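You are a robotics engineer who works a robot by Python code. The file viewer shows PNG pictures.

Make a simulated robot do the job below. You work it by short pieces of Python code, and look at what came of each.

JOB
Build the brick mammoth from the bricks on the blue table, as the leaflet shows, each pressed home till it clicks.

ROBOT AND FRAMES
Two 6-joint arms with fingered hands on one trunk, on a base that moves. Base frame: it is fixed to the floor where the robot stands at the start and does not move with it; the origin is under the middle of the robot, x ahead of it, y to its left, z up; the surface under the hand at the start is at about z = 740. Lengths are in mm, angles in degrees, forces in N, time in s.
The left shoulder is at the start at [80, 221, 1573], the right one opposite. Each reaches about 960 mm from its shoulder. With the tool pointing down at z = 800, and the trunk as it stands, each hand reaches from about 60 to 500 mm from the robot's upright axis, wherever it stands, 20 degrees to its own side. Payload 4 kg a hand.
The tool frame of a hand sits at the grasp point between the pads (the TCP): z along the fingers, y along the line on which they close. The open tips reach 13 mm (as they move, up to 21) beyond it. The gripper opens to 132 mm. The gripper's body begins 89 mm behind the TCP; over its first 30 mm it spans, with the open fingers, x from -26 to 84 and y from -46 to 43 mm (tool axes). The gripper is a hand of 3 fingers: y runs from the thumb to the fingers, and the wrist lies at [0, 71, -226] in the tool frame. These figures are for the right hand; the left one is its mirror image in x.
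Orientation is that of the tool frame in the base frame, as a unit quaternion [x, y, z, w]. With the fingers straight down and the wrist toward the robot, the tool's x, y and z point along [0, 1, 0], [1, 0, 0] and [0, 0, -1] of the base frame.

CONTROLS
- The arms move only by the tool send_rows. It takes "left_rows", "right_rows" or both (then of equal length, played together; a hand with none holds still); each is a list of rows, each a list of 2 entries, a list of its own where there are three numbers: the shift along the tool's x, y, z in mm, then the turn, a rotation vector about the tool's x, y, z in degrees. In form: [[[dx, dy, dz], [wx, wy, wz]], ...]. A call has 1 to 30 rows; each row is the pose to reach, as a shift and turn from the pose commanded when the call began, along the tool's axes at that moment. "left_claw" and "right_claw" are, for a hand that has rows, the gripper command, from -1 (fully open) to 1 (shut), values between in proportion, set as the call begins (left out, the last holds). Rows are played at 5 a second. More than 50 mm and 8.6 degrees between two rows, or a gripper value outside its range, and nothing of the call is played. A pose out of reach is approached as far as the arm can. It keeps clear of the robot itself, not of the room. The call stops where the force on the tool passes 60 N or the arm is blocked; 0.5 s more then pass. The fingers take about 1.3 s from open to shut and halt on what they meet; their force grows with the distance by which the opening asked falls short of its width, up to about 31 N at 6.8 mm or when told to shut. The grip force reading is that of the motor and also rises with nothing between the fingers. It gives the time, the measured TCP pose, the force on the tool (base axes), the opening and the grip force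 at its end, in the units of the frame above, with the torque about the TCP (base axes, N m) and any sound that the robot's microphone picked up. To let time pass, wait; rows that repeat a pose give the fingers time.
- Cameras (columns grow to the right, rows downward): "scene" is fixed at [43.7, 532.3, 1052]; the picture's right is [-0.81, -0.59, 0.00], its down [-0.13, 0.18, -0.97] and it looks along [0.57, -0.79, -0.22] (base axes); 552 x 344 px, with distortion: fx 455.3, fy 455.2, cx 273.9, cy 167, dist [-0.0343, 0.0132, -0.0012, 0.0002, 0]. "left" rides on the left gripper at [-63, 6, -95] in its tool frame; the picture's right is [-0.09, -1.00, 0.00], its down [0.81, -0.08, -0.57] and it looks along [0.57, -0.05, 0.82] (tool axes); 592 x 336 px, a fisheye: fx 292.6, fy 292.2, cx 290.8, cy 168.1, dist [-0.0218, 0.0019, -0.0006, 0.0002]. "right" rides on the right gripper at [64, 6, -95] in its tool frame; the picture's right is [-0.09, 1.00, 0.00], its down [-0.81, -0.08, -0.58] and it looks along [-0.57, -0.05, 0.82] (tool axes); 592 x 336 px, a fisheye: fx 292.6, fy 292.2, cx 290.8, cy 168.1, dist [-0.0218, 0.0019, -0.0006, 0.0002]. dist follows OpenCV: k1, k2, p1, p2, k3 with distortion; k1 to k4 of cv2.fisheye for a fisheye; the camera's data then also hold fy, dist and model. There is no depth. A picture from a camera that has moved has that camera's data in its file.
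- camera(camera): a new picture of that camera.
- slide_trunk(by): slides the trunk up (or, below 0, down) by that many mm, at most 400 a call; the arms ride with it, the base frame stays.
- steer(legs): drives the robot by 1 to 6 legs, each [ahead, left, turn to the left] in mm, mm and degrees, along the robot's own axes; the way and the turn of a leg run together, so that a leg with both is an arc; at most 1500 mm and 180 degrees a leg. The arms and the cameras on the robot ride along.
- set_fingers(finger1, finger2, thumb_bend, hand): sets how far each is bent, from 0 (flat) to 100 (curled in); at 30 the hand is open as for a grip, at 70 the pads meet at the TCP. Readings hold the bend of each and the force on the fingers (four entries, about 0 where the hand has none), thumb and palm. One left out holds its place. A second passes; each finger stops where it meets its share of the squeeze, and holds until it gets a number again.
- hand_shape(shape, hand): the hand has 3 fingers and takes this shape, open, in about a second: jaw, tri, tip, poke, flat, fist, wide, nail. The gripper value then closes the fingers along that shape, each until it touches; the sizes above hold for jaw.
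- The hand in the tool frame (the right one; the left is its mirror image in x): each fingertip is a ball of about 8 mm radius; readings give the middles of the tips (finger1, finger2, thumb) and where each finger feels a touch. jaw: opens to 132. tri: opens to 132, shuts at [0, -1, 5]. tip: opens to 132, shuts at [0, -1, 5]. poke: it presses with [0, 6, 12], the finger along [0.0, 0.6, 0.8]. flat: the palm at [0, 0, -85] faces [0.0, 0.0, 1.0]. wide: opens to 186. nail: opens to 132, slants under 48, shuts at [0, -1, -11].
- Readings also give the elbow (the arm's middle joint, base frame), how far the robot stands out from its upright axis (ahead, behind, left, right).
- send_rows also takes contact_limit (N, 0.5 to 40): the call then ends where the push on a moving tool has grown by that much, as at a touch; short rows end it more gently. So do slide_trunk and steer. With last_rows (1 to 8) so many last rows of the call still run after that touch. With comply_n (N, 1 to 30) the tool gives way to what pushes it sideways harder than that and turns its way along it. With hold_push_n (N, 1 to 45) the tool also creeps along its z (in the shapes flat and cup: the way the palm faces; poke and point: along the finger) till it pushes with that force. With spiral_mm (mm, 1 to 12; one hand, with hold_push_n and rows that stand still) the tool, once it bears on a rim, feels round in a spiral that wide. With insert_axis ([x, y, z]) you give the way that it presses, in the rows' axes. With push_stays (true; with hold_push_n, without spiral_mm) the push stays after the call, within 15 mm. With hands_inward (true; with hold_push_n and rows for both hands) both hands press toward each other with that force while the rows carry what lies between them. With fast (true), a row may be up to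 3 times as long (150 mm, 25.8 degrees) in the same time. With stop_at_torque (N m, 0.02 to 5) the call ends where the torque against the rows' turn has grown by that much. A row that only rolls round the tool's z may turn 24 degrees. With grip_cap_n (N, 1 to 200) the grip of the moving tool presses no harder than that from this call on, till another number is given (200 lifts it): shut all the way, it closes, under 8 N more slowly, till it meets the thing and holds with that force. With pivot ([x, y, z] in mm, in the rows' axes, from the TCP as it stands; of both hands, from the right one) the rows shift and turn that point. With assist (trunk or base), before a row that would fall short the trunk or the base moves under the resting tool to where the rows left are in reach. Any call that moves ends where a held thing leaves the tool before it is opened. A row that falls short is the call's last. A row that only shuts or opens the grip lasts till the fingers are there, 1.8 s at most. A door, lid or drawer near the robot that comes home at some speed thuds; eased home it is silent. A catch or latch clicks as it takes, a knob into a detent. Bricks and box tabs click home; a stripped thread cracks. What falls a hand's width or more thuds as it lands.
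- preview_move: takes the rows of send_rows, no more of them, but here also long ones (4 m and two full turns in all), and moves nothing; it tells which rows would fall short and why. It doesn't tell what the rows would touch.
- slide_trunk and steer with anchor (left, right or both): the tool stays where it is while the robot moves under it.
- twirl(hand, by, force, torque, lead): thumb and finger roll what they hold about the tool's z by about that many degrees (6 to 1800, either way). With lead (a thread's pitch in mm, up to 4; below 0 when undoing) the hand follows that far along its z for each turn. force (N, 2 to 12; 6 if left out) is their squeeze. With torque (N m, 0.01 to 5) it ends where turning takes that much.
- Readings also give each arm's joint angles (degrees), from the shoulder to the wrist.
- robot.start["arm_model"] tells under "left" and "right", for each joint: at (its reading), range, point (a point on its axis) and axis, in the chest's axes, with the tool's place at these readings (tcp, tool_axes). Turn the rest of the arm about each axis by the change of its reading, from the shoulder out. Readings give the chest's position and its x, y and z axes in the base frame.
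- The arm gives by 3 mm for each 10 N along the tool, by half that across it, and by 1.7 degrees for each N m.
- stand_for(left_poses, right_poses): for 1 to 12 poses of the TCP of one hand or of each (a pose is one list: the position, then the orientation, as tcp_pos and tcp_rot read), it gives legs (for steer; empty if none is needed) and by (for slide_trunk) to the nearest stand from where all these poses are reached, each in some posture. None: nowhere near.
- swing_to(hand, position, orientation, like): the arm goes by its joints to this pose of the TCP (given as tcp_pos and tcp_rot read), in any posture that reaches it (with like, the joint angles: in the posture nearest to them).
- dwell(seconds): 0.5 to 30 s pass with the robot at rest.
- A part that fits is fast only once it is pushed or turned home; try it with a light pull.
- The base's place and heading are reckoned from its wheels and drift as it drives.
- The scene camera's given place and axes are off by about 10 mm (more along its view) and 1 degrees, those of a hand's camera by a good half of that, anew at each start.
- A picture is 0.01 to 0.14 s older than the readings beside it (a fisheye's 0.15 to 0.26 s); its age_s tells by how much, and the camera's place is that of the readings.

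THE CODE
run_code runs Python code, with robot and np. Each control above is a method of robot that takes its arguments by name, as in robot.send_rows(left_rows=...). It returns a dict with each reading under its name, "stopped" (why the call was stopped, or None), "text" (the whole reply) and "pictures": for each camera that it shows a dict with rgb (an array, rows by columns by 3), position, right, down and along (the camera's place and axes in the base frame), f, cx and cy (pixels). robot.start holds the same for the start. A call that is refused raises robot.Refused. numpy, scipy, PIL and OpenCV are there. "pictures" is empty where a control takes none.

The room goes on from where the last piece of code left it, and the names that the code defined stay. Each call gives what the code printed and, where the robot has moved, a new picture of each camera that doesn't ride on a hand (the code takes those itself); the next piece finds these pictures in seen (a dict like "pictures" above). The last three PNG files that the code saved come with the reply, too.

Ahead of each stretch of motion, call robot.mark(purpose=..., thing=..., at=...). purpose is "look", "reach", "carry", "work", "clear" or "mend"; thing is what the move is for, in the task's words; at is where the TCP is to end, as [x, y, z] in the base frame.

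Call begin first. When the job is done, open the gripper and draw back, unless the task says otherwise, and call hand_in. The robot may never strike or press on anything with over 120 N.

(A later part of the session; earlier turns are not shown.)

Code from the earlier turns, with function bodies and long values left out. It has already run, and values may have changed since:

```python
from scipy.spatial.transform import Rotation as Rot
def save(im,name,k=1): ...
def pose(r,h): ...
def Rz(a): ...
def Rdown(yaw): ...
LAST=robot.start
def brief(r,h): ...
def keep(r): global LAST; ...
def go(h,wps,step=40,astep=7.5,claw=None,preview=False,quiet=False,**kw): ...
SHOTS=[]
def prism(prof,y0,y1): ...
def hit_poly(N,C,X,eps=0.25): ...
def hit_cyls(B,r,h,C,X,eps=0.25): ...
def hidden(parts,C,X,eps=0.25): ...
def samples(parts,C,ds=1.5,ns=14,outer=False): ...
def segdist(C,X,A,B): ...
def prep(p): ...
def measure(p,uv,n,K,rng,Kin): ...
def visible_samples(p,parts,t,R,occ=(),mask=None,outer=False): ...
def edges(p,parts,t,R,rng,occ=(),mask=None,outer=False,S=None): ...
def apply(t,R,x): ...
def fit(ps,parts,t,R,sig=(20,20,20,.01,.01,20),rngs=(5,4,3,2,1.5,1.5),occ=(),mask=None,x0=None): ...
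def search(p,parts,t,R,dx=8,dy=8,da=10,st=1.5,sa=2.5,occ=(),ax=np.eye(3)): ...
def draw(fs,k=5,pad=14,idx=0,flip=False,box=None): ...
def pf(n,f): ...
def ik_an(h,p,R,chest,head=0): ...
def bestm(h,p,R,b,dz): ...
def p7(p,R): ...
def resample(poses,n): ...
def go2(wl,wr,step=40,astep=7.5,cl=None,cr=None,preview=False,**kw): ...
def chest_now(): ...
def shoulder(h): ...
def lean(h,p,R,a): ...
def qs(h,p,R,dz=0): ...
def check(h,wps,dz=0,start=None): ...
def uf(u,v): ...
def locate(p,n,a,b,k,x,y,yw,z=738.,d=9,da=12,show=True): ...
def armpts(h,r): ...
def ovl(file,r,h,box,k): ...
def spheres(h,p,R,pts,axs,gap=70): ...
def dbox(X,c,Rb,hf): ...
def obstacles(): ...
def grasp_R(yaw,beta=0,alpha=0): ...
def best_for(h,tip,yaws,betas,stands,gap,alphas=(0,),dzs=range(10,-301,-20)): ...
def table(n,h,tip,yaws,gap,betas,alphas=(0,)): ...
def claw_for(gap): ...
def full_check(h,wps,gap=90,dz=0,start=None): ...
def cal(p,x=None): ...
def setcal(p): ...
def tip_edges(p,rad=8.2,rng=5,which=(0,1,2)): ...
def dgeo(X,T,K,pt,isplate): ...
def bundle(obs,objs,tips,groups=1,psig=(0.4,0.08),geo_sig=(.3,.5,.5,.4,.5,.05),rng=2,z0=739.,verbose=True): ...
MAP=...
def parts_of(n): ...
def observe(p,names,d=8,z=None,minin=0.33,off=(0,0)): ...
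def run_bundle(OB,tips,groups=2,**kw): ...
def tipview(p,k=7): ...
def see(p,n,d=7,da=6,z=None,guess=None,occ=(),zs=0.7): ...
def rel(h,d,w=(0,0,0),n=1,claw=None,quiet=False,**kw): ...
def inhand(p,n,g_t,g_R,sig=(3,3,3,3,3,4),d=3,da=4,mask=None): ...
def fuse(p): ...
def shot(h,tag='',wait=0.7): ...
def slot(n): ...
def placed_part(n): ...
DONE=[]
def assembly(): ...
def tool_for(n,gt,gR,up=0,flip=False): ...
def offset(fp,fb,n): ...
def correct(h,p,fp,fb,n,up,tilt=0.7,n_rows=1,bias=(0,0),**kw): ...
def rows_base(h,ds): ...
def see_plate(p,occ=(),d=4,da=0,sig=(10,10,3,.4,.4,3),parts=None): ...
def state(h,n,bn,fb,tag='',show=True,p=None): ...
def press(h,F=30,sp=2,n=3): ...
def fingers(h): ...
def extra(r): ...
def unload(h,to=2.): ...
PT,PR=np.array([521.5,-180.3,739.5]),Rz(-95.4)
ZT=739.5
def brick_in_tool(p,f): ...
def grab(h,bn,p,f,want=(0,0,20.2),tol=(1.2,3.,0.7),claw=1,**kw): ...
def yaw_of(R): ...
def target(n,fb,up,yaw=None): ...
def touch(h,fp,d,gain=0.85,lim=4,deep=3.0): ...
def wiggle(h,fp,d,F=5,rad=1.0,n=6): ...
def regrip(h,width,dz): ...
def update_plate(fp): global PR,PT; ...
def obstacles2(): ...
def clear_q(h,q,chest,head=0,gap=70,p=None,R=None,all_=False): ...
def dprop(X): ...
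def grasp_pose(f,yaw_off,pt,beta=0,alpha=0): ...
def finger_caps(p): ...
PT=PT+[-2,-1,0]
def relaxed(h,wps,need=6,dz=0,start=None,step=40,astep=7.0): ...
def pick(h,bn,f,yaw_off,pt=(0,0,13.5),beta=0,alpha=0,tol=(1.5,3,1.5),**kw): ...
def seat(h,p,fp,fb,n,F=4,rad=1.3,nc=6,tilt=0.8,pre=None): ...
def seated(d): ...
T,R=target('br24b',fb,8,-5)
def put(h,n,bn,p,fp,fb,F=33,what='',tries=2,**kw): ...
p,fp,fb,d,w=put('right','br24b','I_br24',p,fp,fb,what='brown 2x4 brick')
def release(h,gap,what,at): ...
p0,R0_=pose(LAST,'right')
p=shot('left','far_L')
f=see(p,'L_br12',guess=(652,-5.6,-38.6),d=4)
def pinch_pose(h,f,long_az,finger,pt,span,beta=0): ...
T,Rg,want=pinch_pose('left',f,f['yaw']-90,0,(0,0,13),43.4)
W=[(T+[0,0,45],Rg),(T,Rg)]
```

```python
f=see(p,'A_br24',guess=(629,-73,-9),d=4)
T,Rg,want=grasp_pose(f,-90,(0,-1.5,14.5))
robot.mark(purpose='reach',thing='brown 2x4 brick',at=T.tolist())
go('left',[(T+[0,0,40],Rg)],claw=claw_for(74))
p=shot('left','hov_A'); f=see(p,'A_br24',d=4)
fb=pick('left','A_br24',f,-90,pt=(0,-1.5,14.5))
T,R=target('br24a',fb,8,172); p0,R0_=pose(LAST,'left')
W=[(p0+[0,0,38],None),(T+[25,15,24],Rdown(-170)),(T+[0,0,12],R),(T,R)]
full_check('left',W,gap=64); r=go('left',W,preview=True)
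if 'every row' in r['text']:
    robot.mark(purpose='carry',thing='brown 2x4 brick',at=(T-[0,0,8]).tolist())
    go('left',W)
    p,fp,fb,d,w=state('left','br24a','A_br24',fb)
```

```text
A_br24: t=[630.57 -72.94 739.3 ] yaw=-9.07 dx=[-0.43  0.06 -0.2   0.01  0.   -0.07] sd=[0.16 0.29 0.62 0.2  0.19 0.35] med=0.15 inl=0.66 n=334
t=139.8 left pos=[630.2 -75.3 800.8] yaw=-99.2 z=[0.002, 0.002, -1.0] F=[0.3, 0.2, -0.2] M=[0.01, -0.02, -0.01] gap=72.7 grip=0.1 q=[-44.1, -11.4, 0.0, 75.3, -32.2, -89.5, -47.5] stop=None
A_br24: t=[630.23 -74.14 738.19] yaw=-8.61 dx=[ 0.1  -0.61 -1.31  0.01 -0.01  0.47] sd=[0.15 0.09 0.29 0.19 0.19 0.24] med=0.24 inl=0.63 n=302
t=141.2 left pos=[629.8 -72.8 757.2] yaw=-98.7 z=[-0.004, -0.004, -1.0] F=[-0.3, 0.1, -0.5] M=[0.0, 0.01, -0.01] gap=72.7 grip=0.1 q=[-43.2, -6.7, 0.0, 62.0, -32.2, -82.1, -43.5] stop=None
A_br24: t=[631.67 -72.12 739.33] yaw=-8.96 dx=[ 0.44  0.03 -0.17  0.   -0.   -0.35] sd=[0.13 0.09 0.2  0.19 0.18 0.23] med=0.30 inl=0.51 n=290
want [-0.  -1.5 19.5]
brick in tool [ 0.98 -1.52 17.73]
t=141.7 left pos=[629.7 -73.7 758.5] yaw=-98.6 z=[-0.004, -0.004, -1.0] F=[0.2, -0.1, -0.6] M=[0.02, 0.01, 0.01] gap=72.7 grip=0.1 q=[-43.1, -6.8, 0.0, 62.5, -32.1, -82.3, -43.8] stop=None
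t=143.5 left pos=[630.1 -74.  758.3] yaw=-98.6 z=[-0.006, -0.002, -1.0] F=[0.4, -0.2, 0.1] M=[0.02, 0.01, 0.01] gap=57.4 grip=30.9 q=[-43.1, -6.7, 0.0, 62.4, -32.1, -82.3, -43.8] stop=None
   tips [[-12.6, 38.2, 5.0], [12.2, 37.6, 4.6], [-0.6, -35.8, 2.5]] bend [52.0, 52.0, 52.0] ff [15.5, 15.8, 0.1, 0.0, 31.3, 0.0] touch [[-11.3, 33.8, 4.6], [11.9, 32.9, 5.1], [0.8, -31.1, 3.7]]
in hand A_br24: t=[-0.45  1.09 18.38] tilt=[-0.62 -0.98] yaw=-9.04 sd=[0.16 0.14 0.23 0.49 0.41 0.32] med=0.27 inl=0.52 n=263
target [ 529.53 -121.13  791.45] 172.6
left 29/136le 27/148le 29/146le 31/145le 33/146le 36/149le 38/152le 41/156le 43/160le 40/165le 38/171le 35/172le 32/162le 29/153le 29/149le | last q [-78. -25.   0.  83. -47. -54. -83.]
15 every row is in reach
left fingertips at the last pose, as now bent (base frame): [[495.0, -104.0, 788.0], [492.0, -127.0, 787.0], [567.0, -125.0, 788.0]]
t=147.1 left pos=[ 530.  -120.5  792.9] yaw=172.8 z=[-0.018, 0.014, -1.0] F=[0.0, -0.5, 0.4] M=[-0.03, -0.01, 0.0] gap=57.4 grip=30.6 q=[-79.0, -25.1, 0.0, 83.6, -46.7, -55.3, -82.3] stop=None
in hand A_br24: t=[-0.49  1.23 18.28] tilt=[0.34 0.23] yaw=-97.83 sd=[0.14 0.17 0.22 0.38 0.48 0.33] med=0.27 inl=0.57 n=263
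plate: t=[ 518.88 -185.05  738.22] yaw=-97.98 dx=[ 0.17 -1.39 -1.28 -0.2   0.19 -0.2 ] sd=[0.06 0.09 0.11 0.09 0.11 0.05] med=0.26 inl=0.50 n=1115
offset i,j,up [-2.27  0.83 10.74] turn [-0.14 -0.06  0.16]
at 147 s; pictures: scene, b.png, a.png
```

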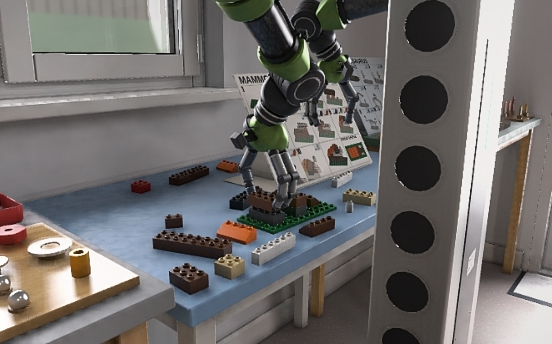

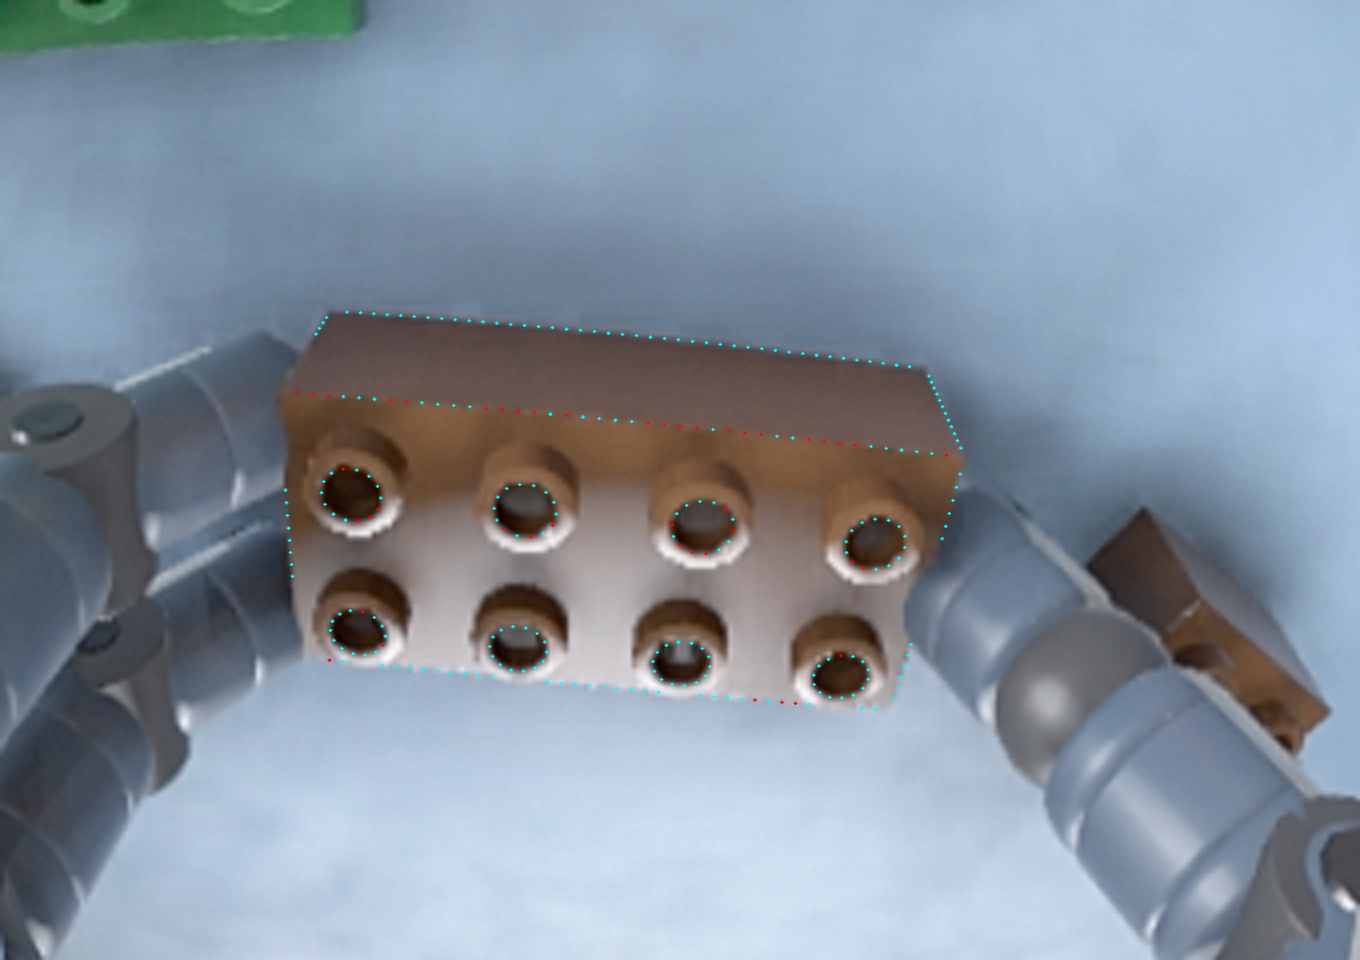

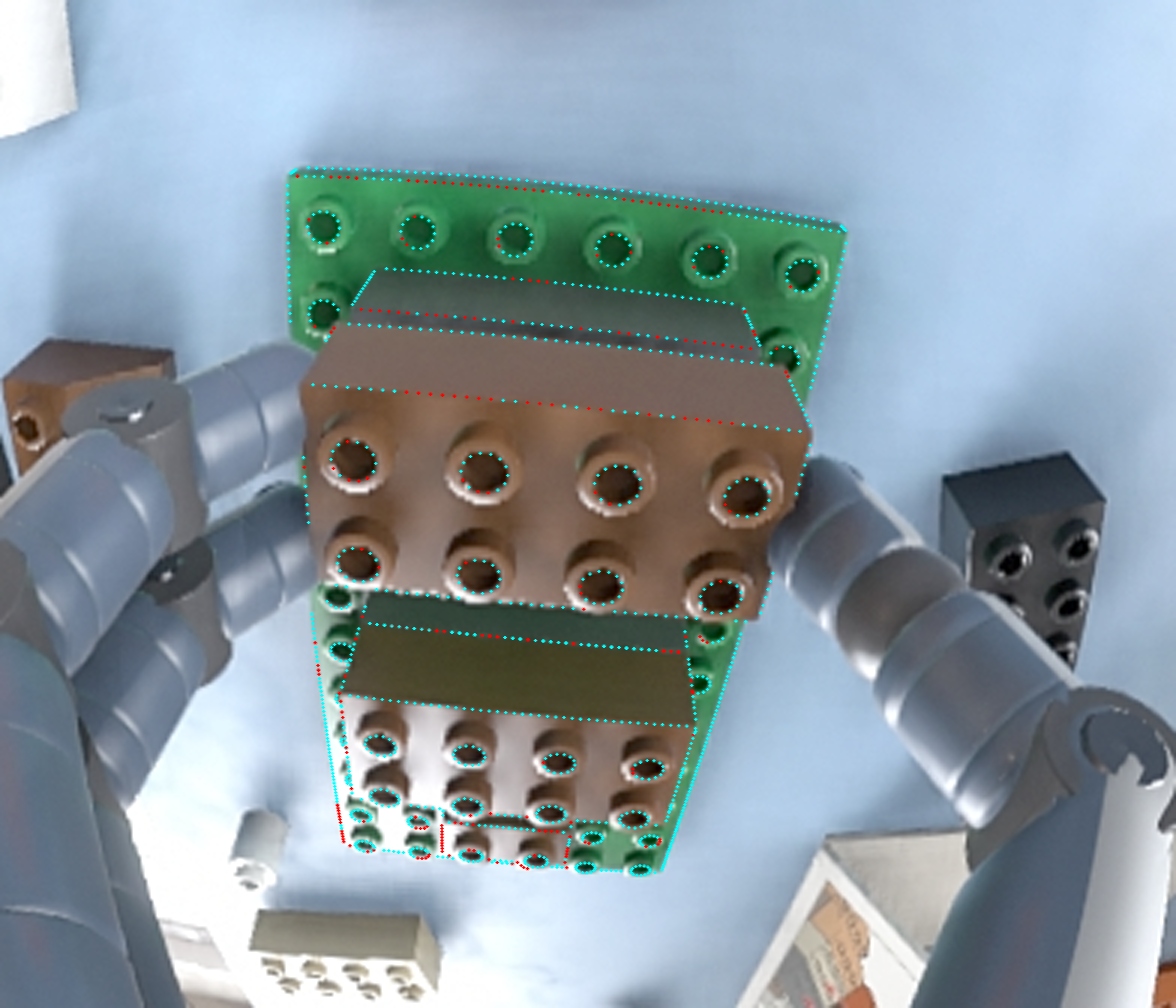

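```python
p,fp,fb,d,w=put('left','br24a','A_br24',p,fp,fb,what='brown 2x4 brick')
```

```text
offset i,j,up [-2.27  0.83 10.74] turn [-0.14 -0.06  0.16]
offset i,j,up [-2.27  0.83 10.74] turn [-0.14 -0.06  0.16]
t=148.0 left pos=[ 528.5 -123.3  786.8] yaw=172.5 z=[-0.013, 0.021, -1.0] F=[-0.3, 1.4, 3.7] M=[0.02, -0.01, 0.04] gap=57.4 grip=31.3 q=[-80.0, -24.2, 0.0, 82.0, -47.2, -55.4, -81.1] stop=None
in hand A_br24: t=[-0.6   1.02 17.99] tilt=[-0.32  0.08] yaw=-97.67 sd=[0.15 0.17 0.23 0.39 0.49 0.34] med=0.31 inl=0.53 n=264
plate: t=[ 518.75 -184.88  739.88] yaw=-97.77 dx=[-0.13  0.17  0.38  0.02  0.15  0.21] sd=[0.05 0.08 0.1  0.08 0.11 0.05] med=0.25 inl=0.51 n=1119
offset i,j,up [0.18 0.11 3.69] turn [ 0.48 -0.03  0.11]
offset i,j,up [0.18 0.11 3.69] turn [ 0.48 -0.03  0.11]
t=150.4 left pos=[ 528.7 -123.4  786.7] yaw=172.5 z=[-0.016, 0.018, -1.0] F=[0.5, 0.5, 3.2] M=[0.01, 0.03, 0.0] gap=57.4 grip=30.5 q=[-79.9, -24.3, 0.0, 82.0, -47.2, -55.3, -81.2] stop=None
in hand A_br24: t=[-0.53  0.99 18.04] tilt=[-0.36  0.12] yaw=-97.78 sd=[0.15 0.17 0.23 0.39 0.49 0.34] med=0.30 inl=0.55 n=263
plate: t=[ 518.6  -185.08  739.88] yaw=-98.02 dx=[-0.28 -0.04  0.38 -0.07  0.16 -0.04] sd=[0.06 0.08 0.1  0.08 0.11 0.05] med=0.23 inl=0.52 n=1110
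offset i,j,up [0.17 0.15 3.62] turn [0.52 0.02 0.24]
t=151.8 left pos=[ 529.5 -123.6  780.6] yaw=172.5 z=[-0.013, 0.018, -1.0] F=[0.8, 4.5, 31.5] M=[-0.01, 0.17, -0.01] gap=58.0 grip=31.1 q=[-79.5, -23.5, 0.0, 80.3, -47.7, -54.4, -80.6] stop=None
   > heard: click
   tips [[-11.7, 37.8, 4.1], [10.9, 38.3, 3.9], [-0.1, -36.6, 1.5]] bend [52.0, 52.0, 52.0] ff [17.6, 17.7, 0.1, 0.0, 35.5, 0.0] touch [[-11.5, 32.4, 4.2], [12.3, 32.7, 3.9], [0.3, -29.9, 2.7]]
in hand A_br24: t=[-0.6   1.61 16.03] tilt=[0.29 0.27] yaw=-98.15 sd=[0.15 0.22 0.24 0.42 0.48 0.36] med=0.27 inl=0.44 n=266
plate: t=[ 519.51 -185.65  739.49] yaw=-98.05 dx=[-0.17  0.2  -0.01 -0.02  0.09 -0.07] sd=[0.05 0.08 0.09 0.08 0.11 0.05] med=0.23 inl=0.52 n=1052
offset i,j,up [ 0.37 -0.05  0.14] turn [-0.15 -0.27 -0.09]
CLICKED
at 152 s; pictures: scene, a.png
```

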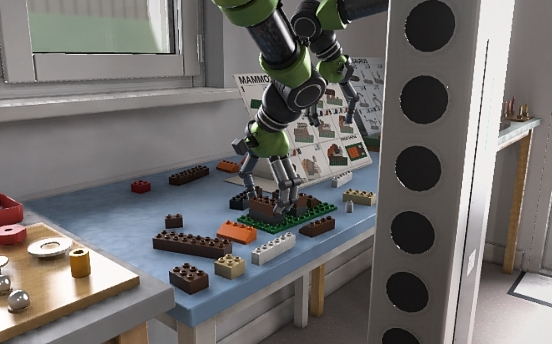

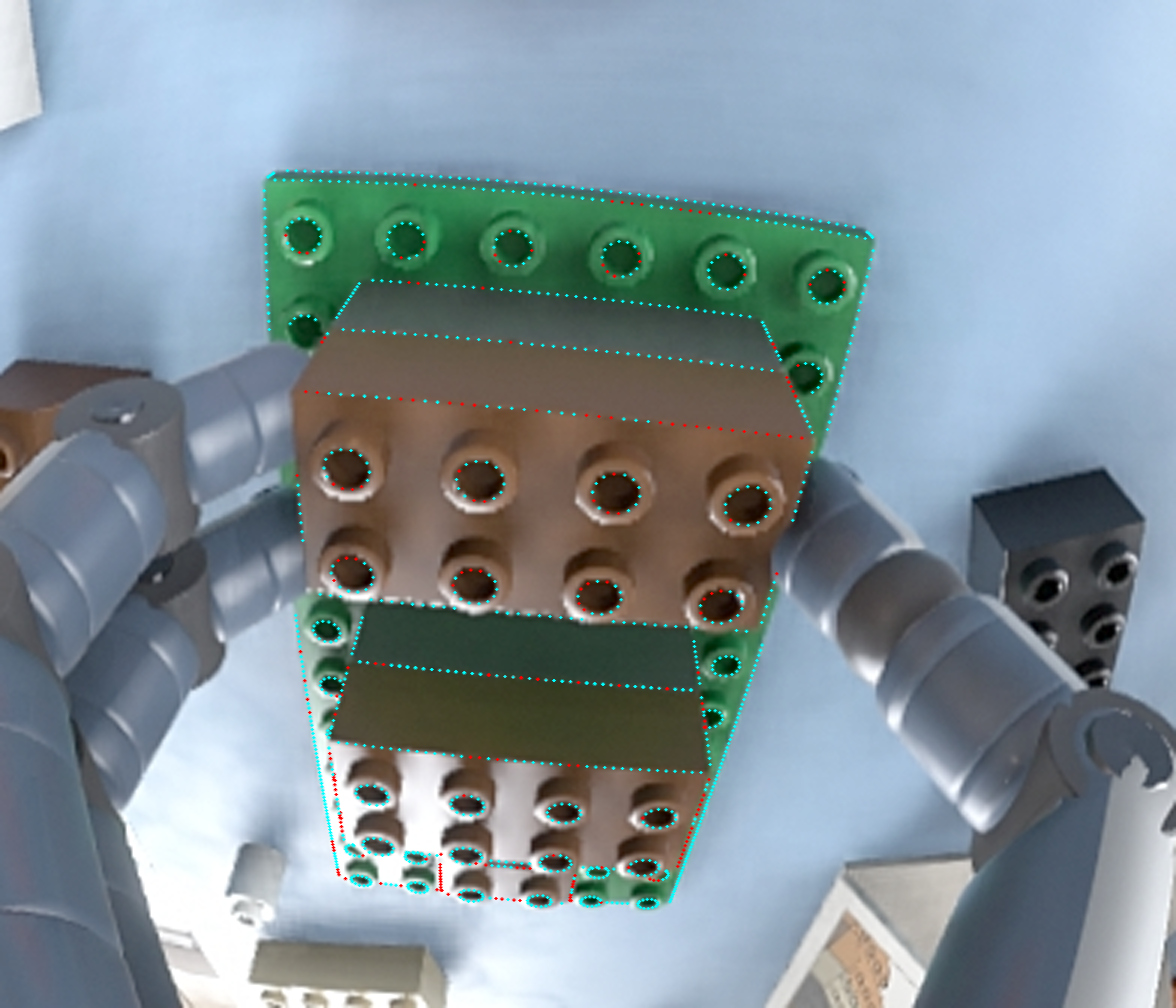

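```python
def put(h,n,bn,p,fp,fb,F=33,what='',tries=2,**kw):
    update_plate(fp); d,w=offset(fp,fb,n)
    robot.mark(purpose='work',thing=what,at=(pose(LAST,h)[0]-fp['R']@d).tolist())
    if np.hypot(*d[:2])>2.6 or d[2]>11.5 or np.abs(w).max()>2.5:
        correct(h,p,fp,fb,n,6.3,tilt=0.9,n_rows=2); p,fp,fb,d,w=state(h,n,bn,fb,show=False)
    for k in range(tries):
        if seated(d): break
        seat(h,p,fp,fb,n,**kw); p,fp,fb,d,w=state(h,n,bn,fb,show=False)
    ok=False
    if seated(d):
        r=press(h,F,0,n=6); ok='click' in r['text']
    p,fp,fb,d,w=state(h,n,bn,fb); update_plate(fp)
    if ok: DONE.append(n)
    print('CLICKED' if ok else 'NOT HOME'); return p,fp,fb,d,w
Tp=PT+PR@slot('br12a')+[0,-6,17]
go('left',[(Tp+[0,0,40],Rdown(-172)),(Tp,Rdown(-172))],preview=True)
release('left',76,'brown 2x4 brick',[600,-50,830])
p0,R0_=pose(LAST,'left'); MAP['L_br12']=(654.9,-5.6,-38.5)
f=dict(t=np.array([654.9,-5.6,ZT]),yaw=-38.5); T,Rg,want=pinch_pose('left',f,f['yaw']-90,0,(0,0,13),43.4)
rel('left',[0,0,30],n=2,quiet=True)
robot.mark(purpose='reach',thing='brown 1x2 brick',at=T.tolist())
go('left',[(T+[-25,-20,70],Rdown(-125)),(T+[0,0,40],Rg)],claw=claw_for(42))
p=shot('left','hov_L'); f=see(p,'L_br12',d=5); fingers('left')
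save(draw(f,4,box=(130,0,470,270)),'a.png')
```

```text
6 every row is in reach
left fingertips at the last pose, as now bent (base frame): [[471.0, -240.0, 769.0], [475.0, -263.0, 769.0], [546.0, -241.0, 770.0]]
t=152.8 left pos=[ 529.4 -123.4  782.2] yaw=172.5 z=[-0.017, 0.017, -1.0] F=[-0.3, 0.1, -0.3] M=[-0.02, 0.03, 0.05] gap=58.2 grip=31.2 q=[-79.6, -23.9, 0.0, 81.0, -47.3, -54.6, -81.0] stop=None
pinch yaw -112.44871304370581 line az -128.5
t=158.2 left pos=[662.   -9.9 798. ] yaw=-112.5 z=[-0.003, -0.004, -1.0] F=[0.2, 0.1, 0.7] M=[-0.02, 0.0, 0.02] gap=41.6 grip=0.1 q=[-27.3, -15.4, 0.0, 77.9, -42.1, -72.0, -68.6] stop=None
L_br12: t=[655.84  -5.88 739.4 ] yaw=-38.14 dx=[-0.06 -0.28 -0.1   0.02 -0.02  0.36] sd=[0.23 0.12 0.5  0.19 0.19 0.6 ] med=0.19 inl=0.65 n=154
   tips [[-11.3, 29.0, 4.5], [11.9, 28.9, 5.3], [0.4, -30.1, 3.9]] bend [57.0, 57.0, 57.0] ff [0.0, 0.0, 0.0, 0.1, 0.0, 0.0] touch None
at 158 s; pictures: scene, a.png
```

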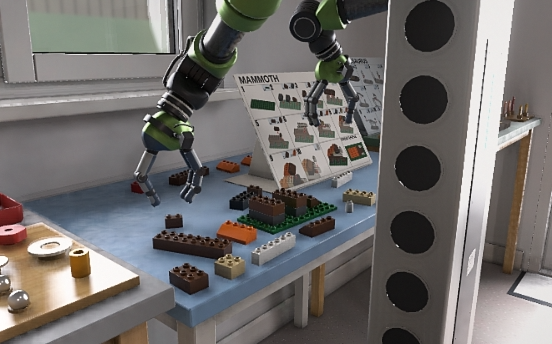

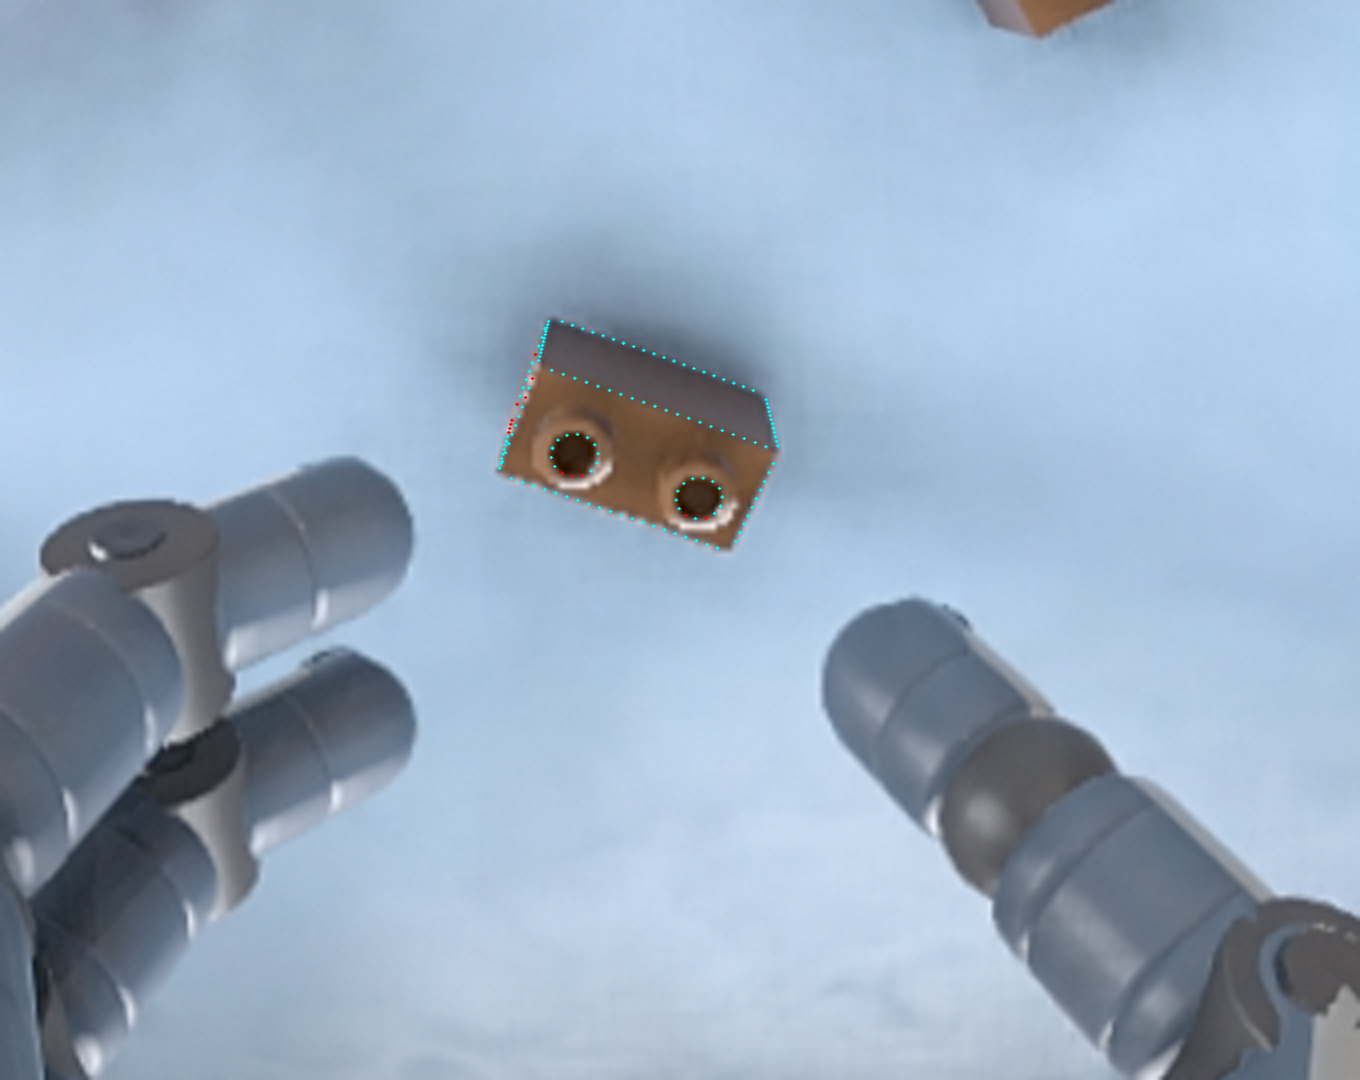

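```python
def pick_pinch(h,bn,f,long_off,finger,pt,span,beta=0,tol=(1.5,2.5,1.5),bend=72):
    MAP[bn]=(*f['t'][:2],f['yaw']); T,Rg,want=pinch_pose(h,f,f['yaw']+long_off,finger,pt,span,beta)
    e=pose(LAST,h)[0]-f['ps'][0]['tcp'][0]
    go(h,[(T+e,Rg)],step=22)
    p=shot(h,'pre_'+bn); f2=see(p,bn,d=3,da=2,zs=1.0); print('want',want)
    gt,gR=brick_in_tool(p,f2); e=gt-want
    if (np.abs(e)>tol).any(): rel(h,p['tcp'][1]@e)
    r=keep(robot.set_fingers(hand=h,thumb_bend=bend,**{'finger%d'%(finger+1):bend})); brief(r,h); extra(r); fingers(h)
    p=shot(h,'grip_'+bn); fb=inhand(p,bn,want,gR,d=3,da=6,sig=(4,4,4,5,5,6)); save(draw(fb,5,box=(160,60,440,260)),'b.png'); tips_in(fb); return fb
def tips_in(fb):
    p=fb['ps'][0]; tp,R=p['tcp']; print('tips in brick',((tp+p['tips']@R.T-fb['t'])@fb['R']).round(1).tolist())
fb=pick_pinch('left','L_br12',f,-90,0,(0,0,13),43.4)
```

```text
pinch yaw -112.08690362401508 line az -128.13819058030927
t=159.6 left pos=[662.1  -4.5 754.6] yaw=-112.0 z=[0.005, 0.003, -1.0] F=[0.3, 0.1, 2.0] M=[-0.03, -0.03, 0.04] gap=41.6 grip=0.0 q=[-27.2, -10.8, 0.0, 65.2, -44.6, -66.3, -61.9] stop=None
L_br12: t=[654.88  -4.38 739.2 ] yaw=-38.71 dx=[ 0.04 -0.5  -0.3   0.01 -0.01 -0.57] sd=[0.22 0.12 0.41 0.19 0.19 0.52] med=0.27 inl=0.52 n=154
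want [-6.  -0.  16.8]
brick in tool [-6.85  2.24 15.54]
t=160.7 left pos=[662.   -5.2 756.8] yaw=-112.0 z=[0.002, -0.002, -1.0] F=[0.4, 3.1, 8.4] M=[-0.13, 0.16, -0.02] gap=28.0 grip=14.8 q=[-26.9, -11.1, 0.0, 66.1, -44.3, -66.5, -62.8] stop=None
   tips [[-12.1, 30.1, 8.0], [11.9, 28.9, 5.3], [-0.1, -11.3, 6.5]] bend [56.0, 57.0, 70.0] ff [16.7, 0.0, 0.0, 0.0, 12.6, 0.1] touch [[-11.3, 26.5, 11.1], None, [-1.9, -6.2, 6.5]]
in hand L_br12: t=[-2.44 -0.44 18.68] tilt=[0.39 0.46] yaw=-41.80 sd=[0.53 0.46 1.2  1.21 1.43 1.23] med=0.20 inl=0.26 n=125
tips in brick [[1.2, -32.1, 10.3], [23.4, -22.9, 13.2], [-1.5, 10.9, 12.3]]
at 161 s; pictures: scene, b.png
```

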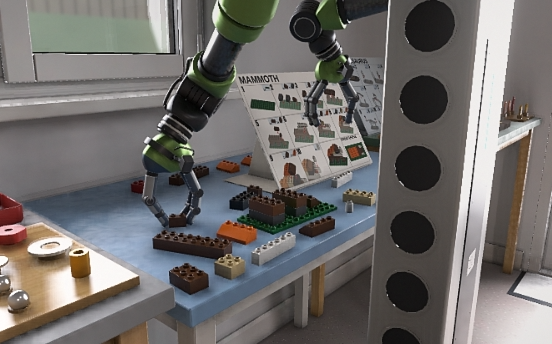

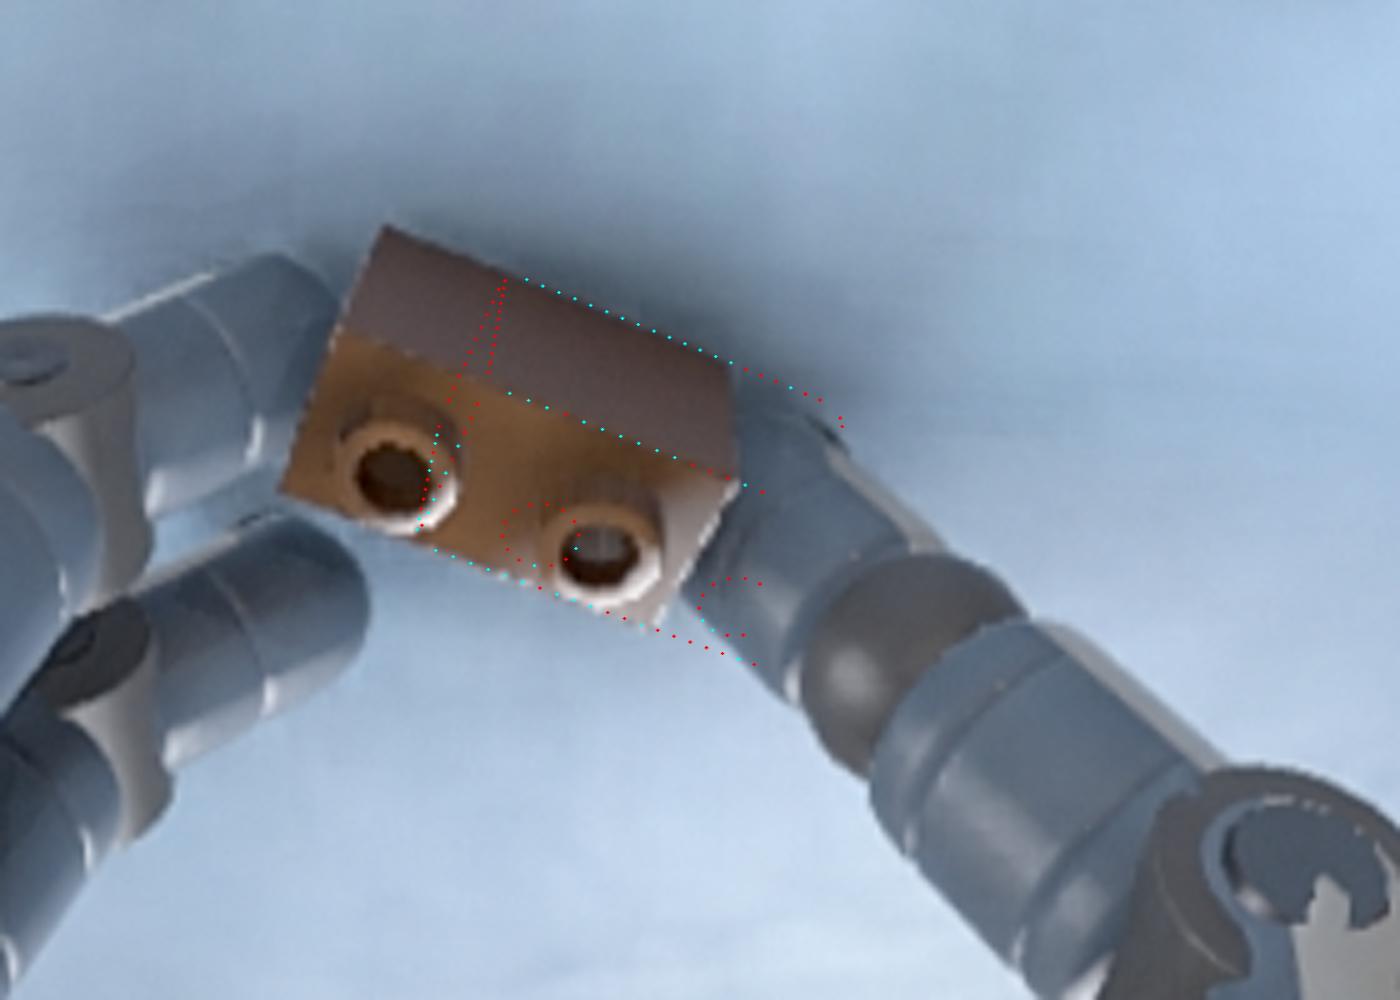

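```python
p=SHOTS[-1]; R=p['tcp'][1]
fb=inhand(p,'L_br12',np.array([-6.5,9.5,17.]),R.T@Rz(-42),d=3.75,da=6,sig=(4,4,4,5,5,6)); tips_in(fb)
robot.mark(purpose='carry',thing='brown 1x2 brick',at=Tp.tolist())
rel('left',[0,0,50],n=3); fingers('left')
p=shot('left','lift_L'); fb=inhand(p,'L_br12',fb['gt'],fb['gR'],d=3,da=6,sig=(4,4,4,5,5,6)); tips_in(fb)
save(draw(fb,5,box=(160,60,440,260)),'b.png')
```

```text
in hand L_br12: t=[-6.51  9.63 17.48] tilt=[-1.4  -0.07] yaw=-41.05 sd=[0.31 0.23 0.51 0.79 0.81 0.78] med=0.27 inl=0.59 n=132
tips in brick [[1.5, -21.0, 9.8], [23.9, -12.1, 12.0], [-0.6, 22.1, 10.6]]
t=162.0 left pos=[662.   -7.  803.5] yaw=-112.0 z=[0.004, 0.001, -1.0] F=[-0.5, 0.5, 0.4] M=[0.01, -0.01, 0.0] gap=28.2 grip=10.2 q=[-27.5, -16.0, 0.0, 79.9, -42.2, -73.3, -68.7] stop=None
   tips [[-12.1, 32.2, 9.2], [11.9, 28.9, 5.3], [-0.1, -9.7, 7.0]] bend [55.0, 57.0, 70.0] ff [10.1, 0.0, 0.1, 0.1, 10.2, 0.0] touch [[-9.7, 27.0, 9.1], None, [-2.0, -4.2, 6.9]]
in hand L_br12: t=[-6.17 10.67 17.99] tilt=[-4.05 -1.64] yaw=-40.94 sd=[0.27 0.21 0.47 0.69 0.73 0.72] med=0.25 inl=0.68 n=132
tips in brick [[1.6, -21.7, 10.1], [23.4, -10.6, 12.6], [-0.5, 21.9, 9.7]]
at 162 s; pictures: scene, b.png
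```

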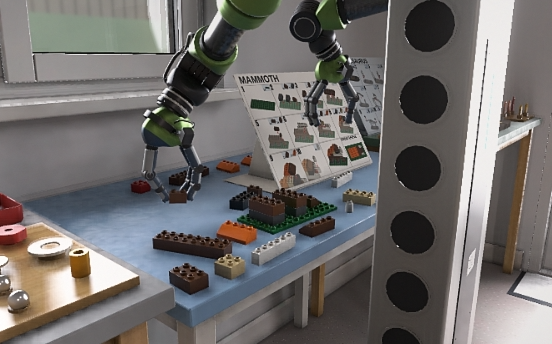

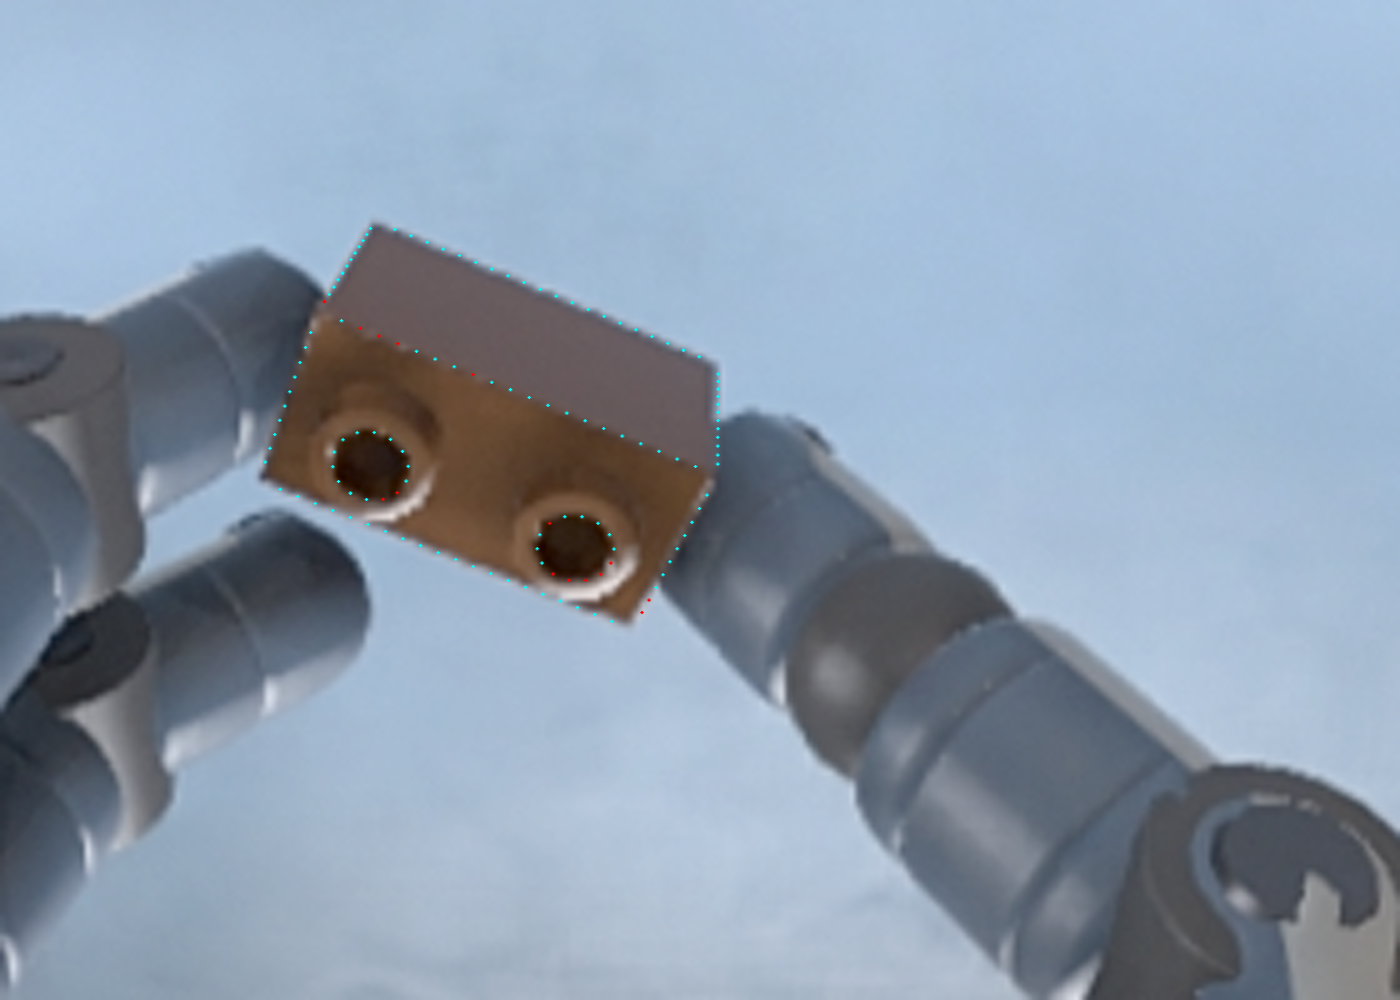

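```python
T,R=target('br12a',fb,8,-172); print(R[:,2])
W=[([600,-110,830],Rdown(-140)),(T+[10,10,32],R),(T+[0,0,12],R),(T,R)]
full_check('left',W,gap=40); r=go('left',W,preview=True)
if 'every row' in r['text']:
    go('left',W)
    p,fp,fb,d,w=state('left','br12a','L_br12',fb)
```

```text
target [ 524.3  -245.88  790.21] -169.2
[-0.06  0.04 -1.  ]
left 41/165gr 39/186le 38/167le 37/149le 36/130le 36/114le 32/104le 28/82le 24/68le 23/60le | last q [-83.  -4.   0.  66. -39. -73. -72.]
10 every row is in reach
left fingertips at the last pose, as now bent (base frame): [[489.0, -239.0, 784.0], [497.0, -262.0, 787.0], [532.0, -243.0, 784.0]]
t=164.5 left pos=[ 522.3 -242.4  792.7] yaw=-169.0 z=[-0.058, 0.046, -0.997] F=[0.2, 0.0, 0.1] M=[0.03, 0.01, 0.01] gap=28.4 grip=9.9 q=[-84.2, -4.4, 0.0, 67.7, -38.4, -74.0, -71.7] stop=None
in hand L_br12: t=[-6.22 10.87 17.95] tilt=[ 0.55 -0.29] yaw=-98.31 sd=[0.25 0.31 0.47 0.86 0.85 0.82] med=0.27 inl=0.52 n=132
plate: t=[ 519.19 -184.38  736.46] yaw=-98.00 dx=[-0.32 -0.34 -3.04 -0.08  0.02  0.05] sd=[0.06 0.09 0.19 0.13 0.12 0.08] med=0.24 inl=0.59 n=589
offset i,j,up [-1.82 -1.24 13.33] turn [-0.58  0.29 -0.31]
at 164 s; pictures: scene, a.png
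```

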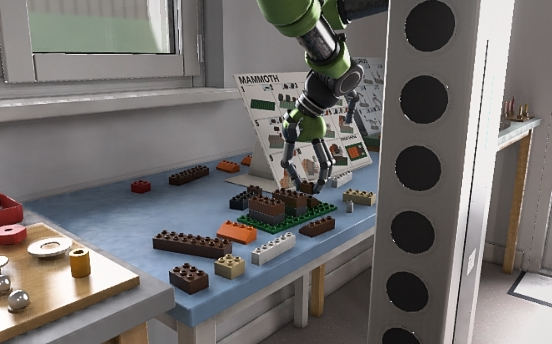

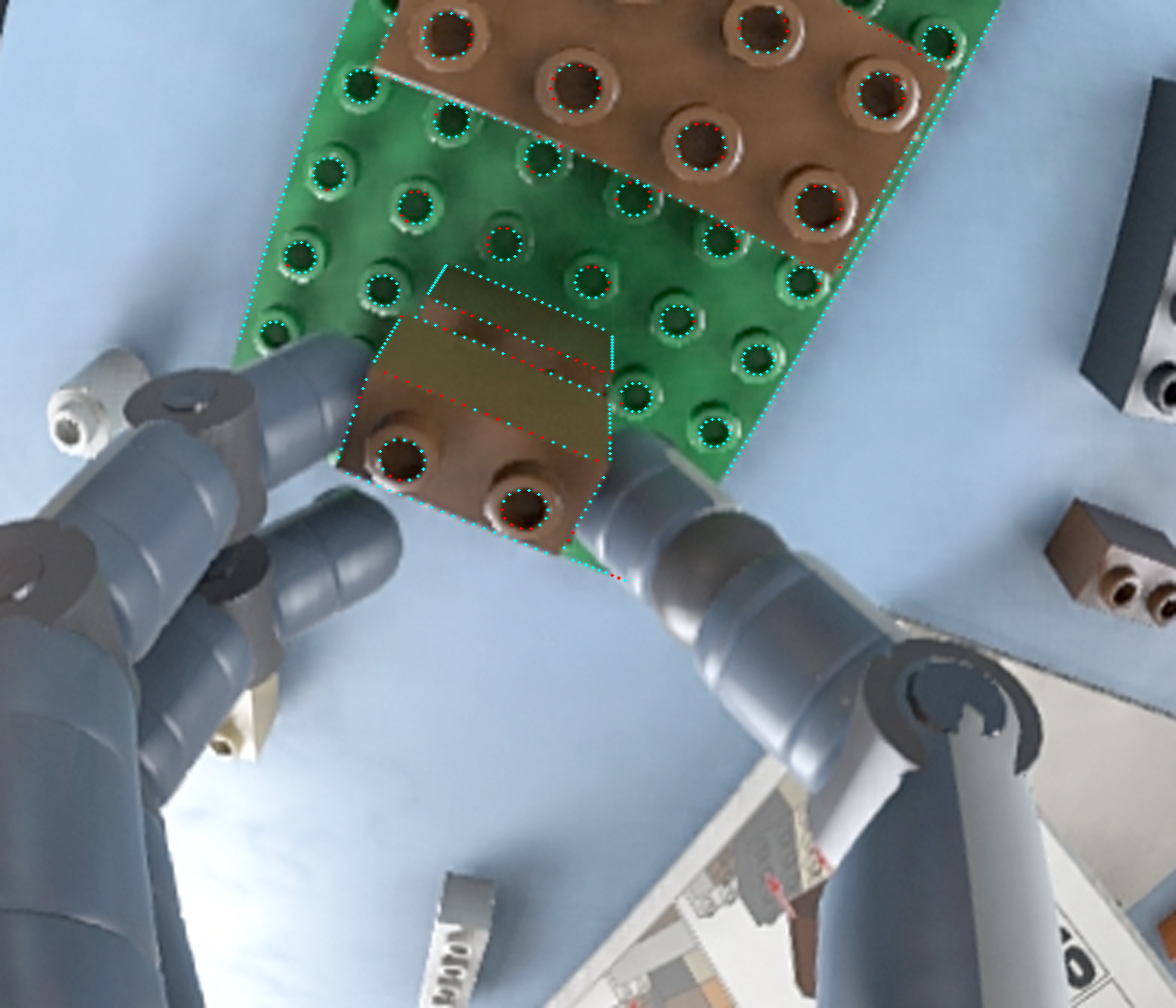

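```python
p,fp,fb,d,w=state('left','br12a','L_br12',fb,show=False); print(p['age_s'])
r=keep(robot.dwell(seconds=0.5)); brief(r,'left')
p,fp,fb,d,w=state('left','br12a','L_br12',fb,show=False)
```

```text
in hand L_br12: t=[-6.22 10.91 17.95] tilt=[ 0.66 -0.24] yaw=-98.40 sd=[0.24 0.3  0.47 0.86 0.85 0.81] med=0.25 inl=0.53 n=132
plate: t=[ 519.19 -184.38  736.46] yaw=-98.00 dx=[-0.32 -0.34 -3.04 -0.08  0.01  0.05] sd=[0.07 0.09 0.19 0.12 0.12 0.08] med=0.26 inl=0.59 n=589
offset i,j,up [-1.8  -1.27 13.34] turn [-0.69  0.22 -0.4 ]
0.236
t=165.0 left pos=[ 522.3 -242.7  792.6] yaw=-169.0 z=[-0.061, 0.042, -0.997] F=[-0.3, -0.4, -0.8] M=[-0.01, -0.02, 0.0] gap=28.4 grip=10.4 q=[-84.2, -4.5, 0.0, 67.7, -38.4, -73.9, -71.7] stop=None
in hand L_br12: t=[-6.35 10.65 17.61] tilt=[-0.06 -0.33] yaw=-98.16 sd=[0.29 0.33 0.47 0.9  0.97 0.89] med=0.28 inl=0.50 n=132
plate: t=[ 520.09 -184.3   739.71] yaw=-97.95 dx=[-0.22 -0.25  0.21  0.02  0.11  0.11] sd=[0.07 0.09 0.19 0.12 0.12 0.09] med=0.26 inl=0.55 n=588
offset i,j,up [-1.53 -2.06 10.44] turn [ 0.12  0.34 -0.21]
at 165 s; pictures: scene
```

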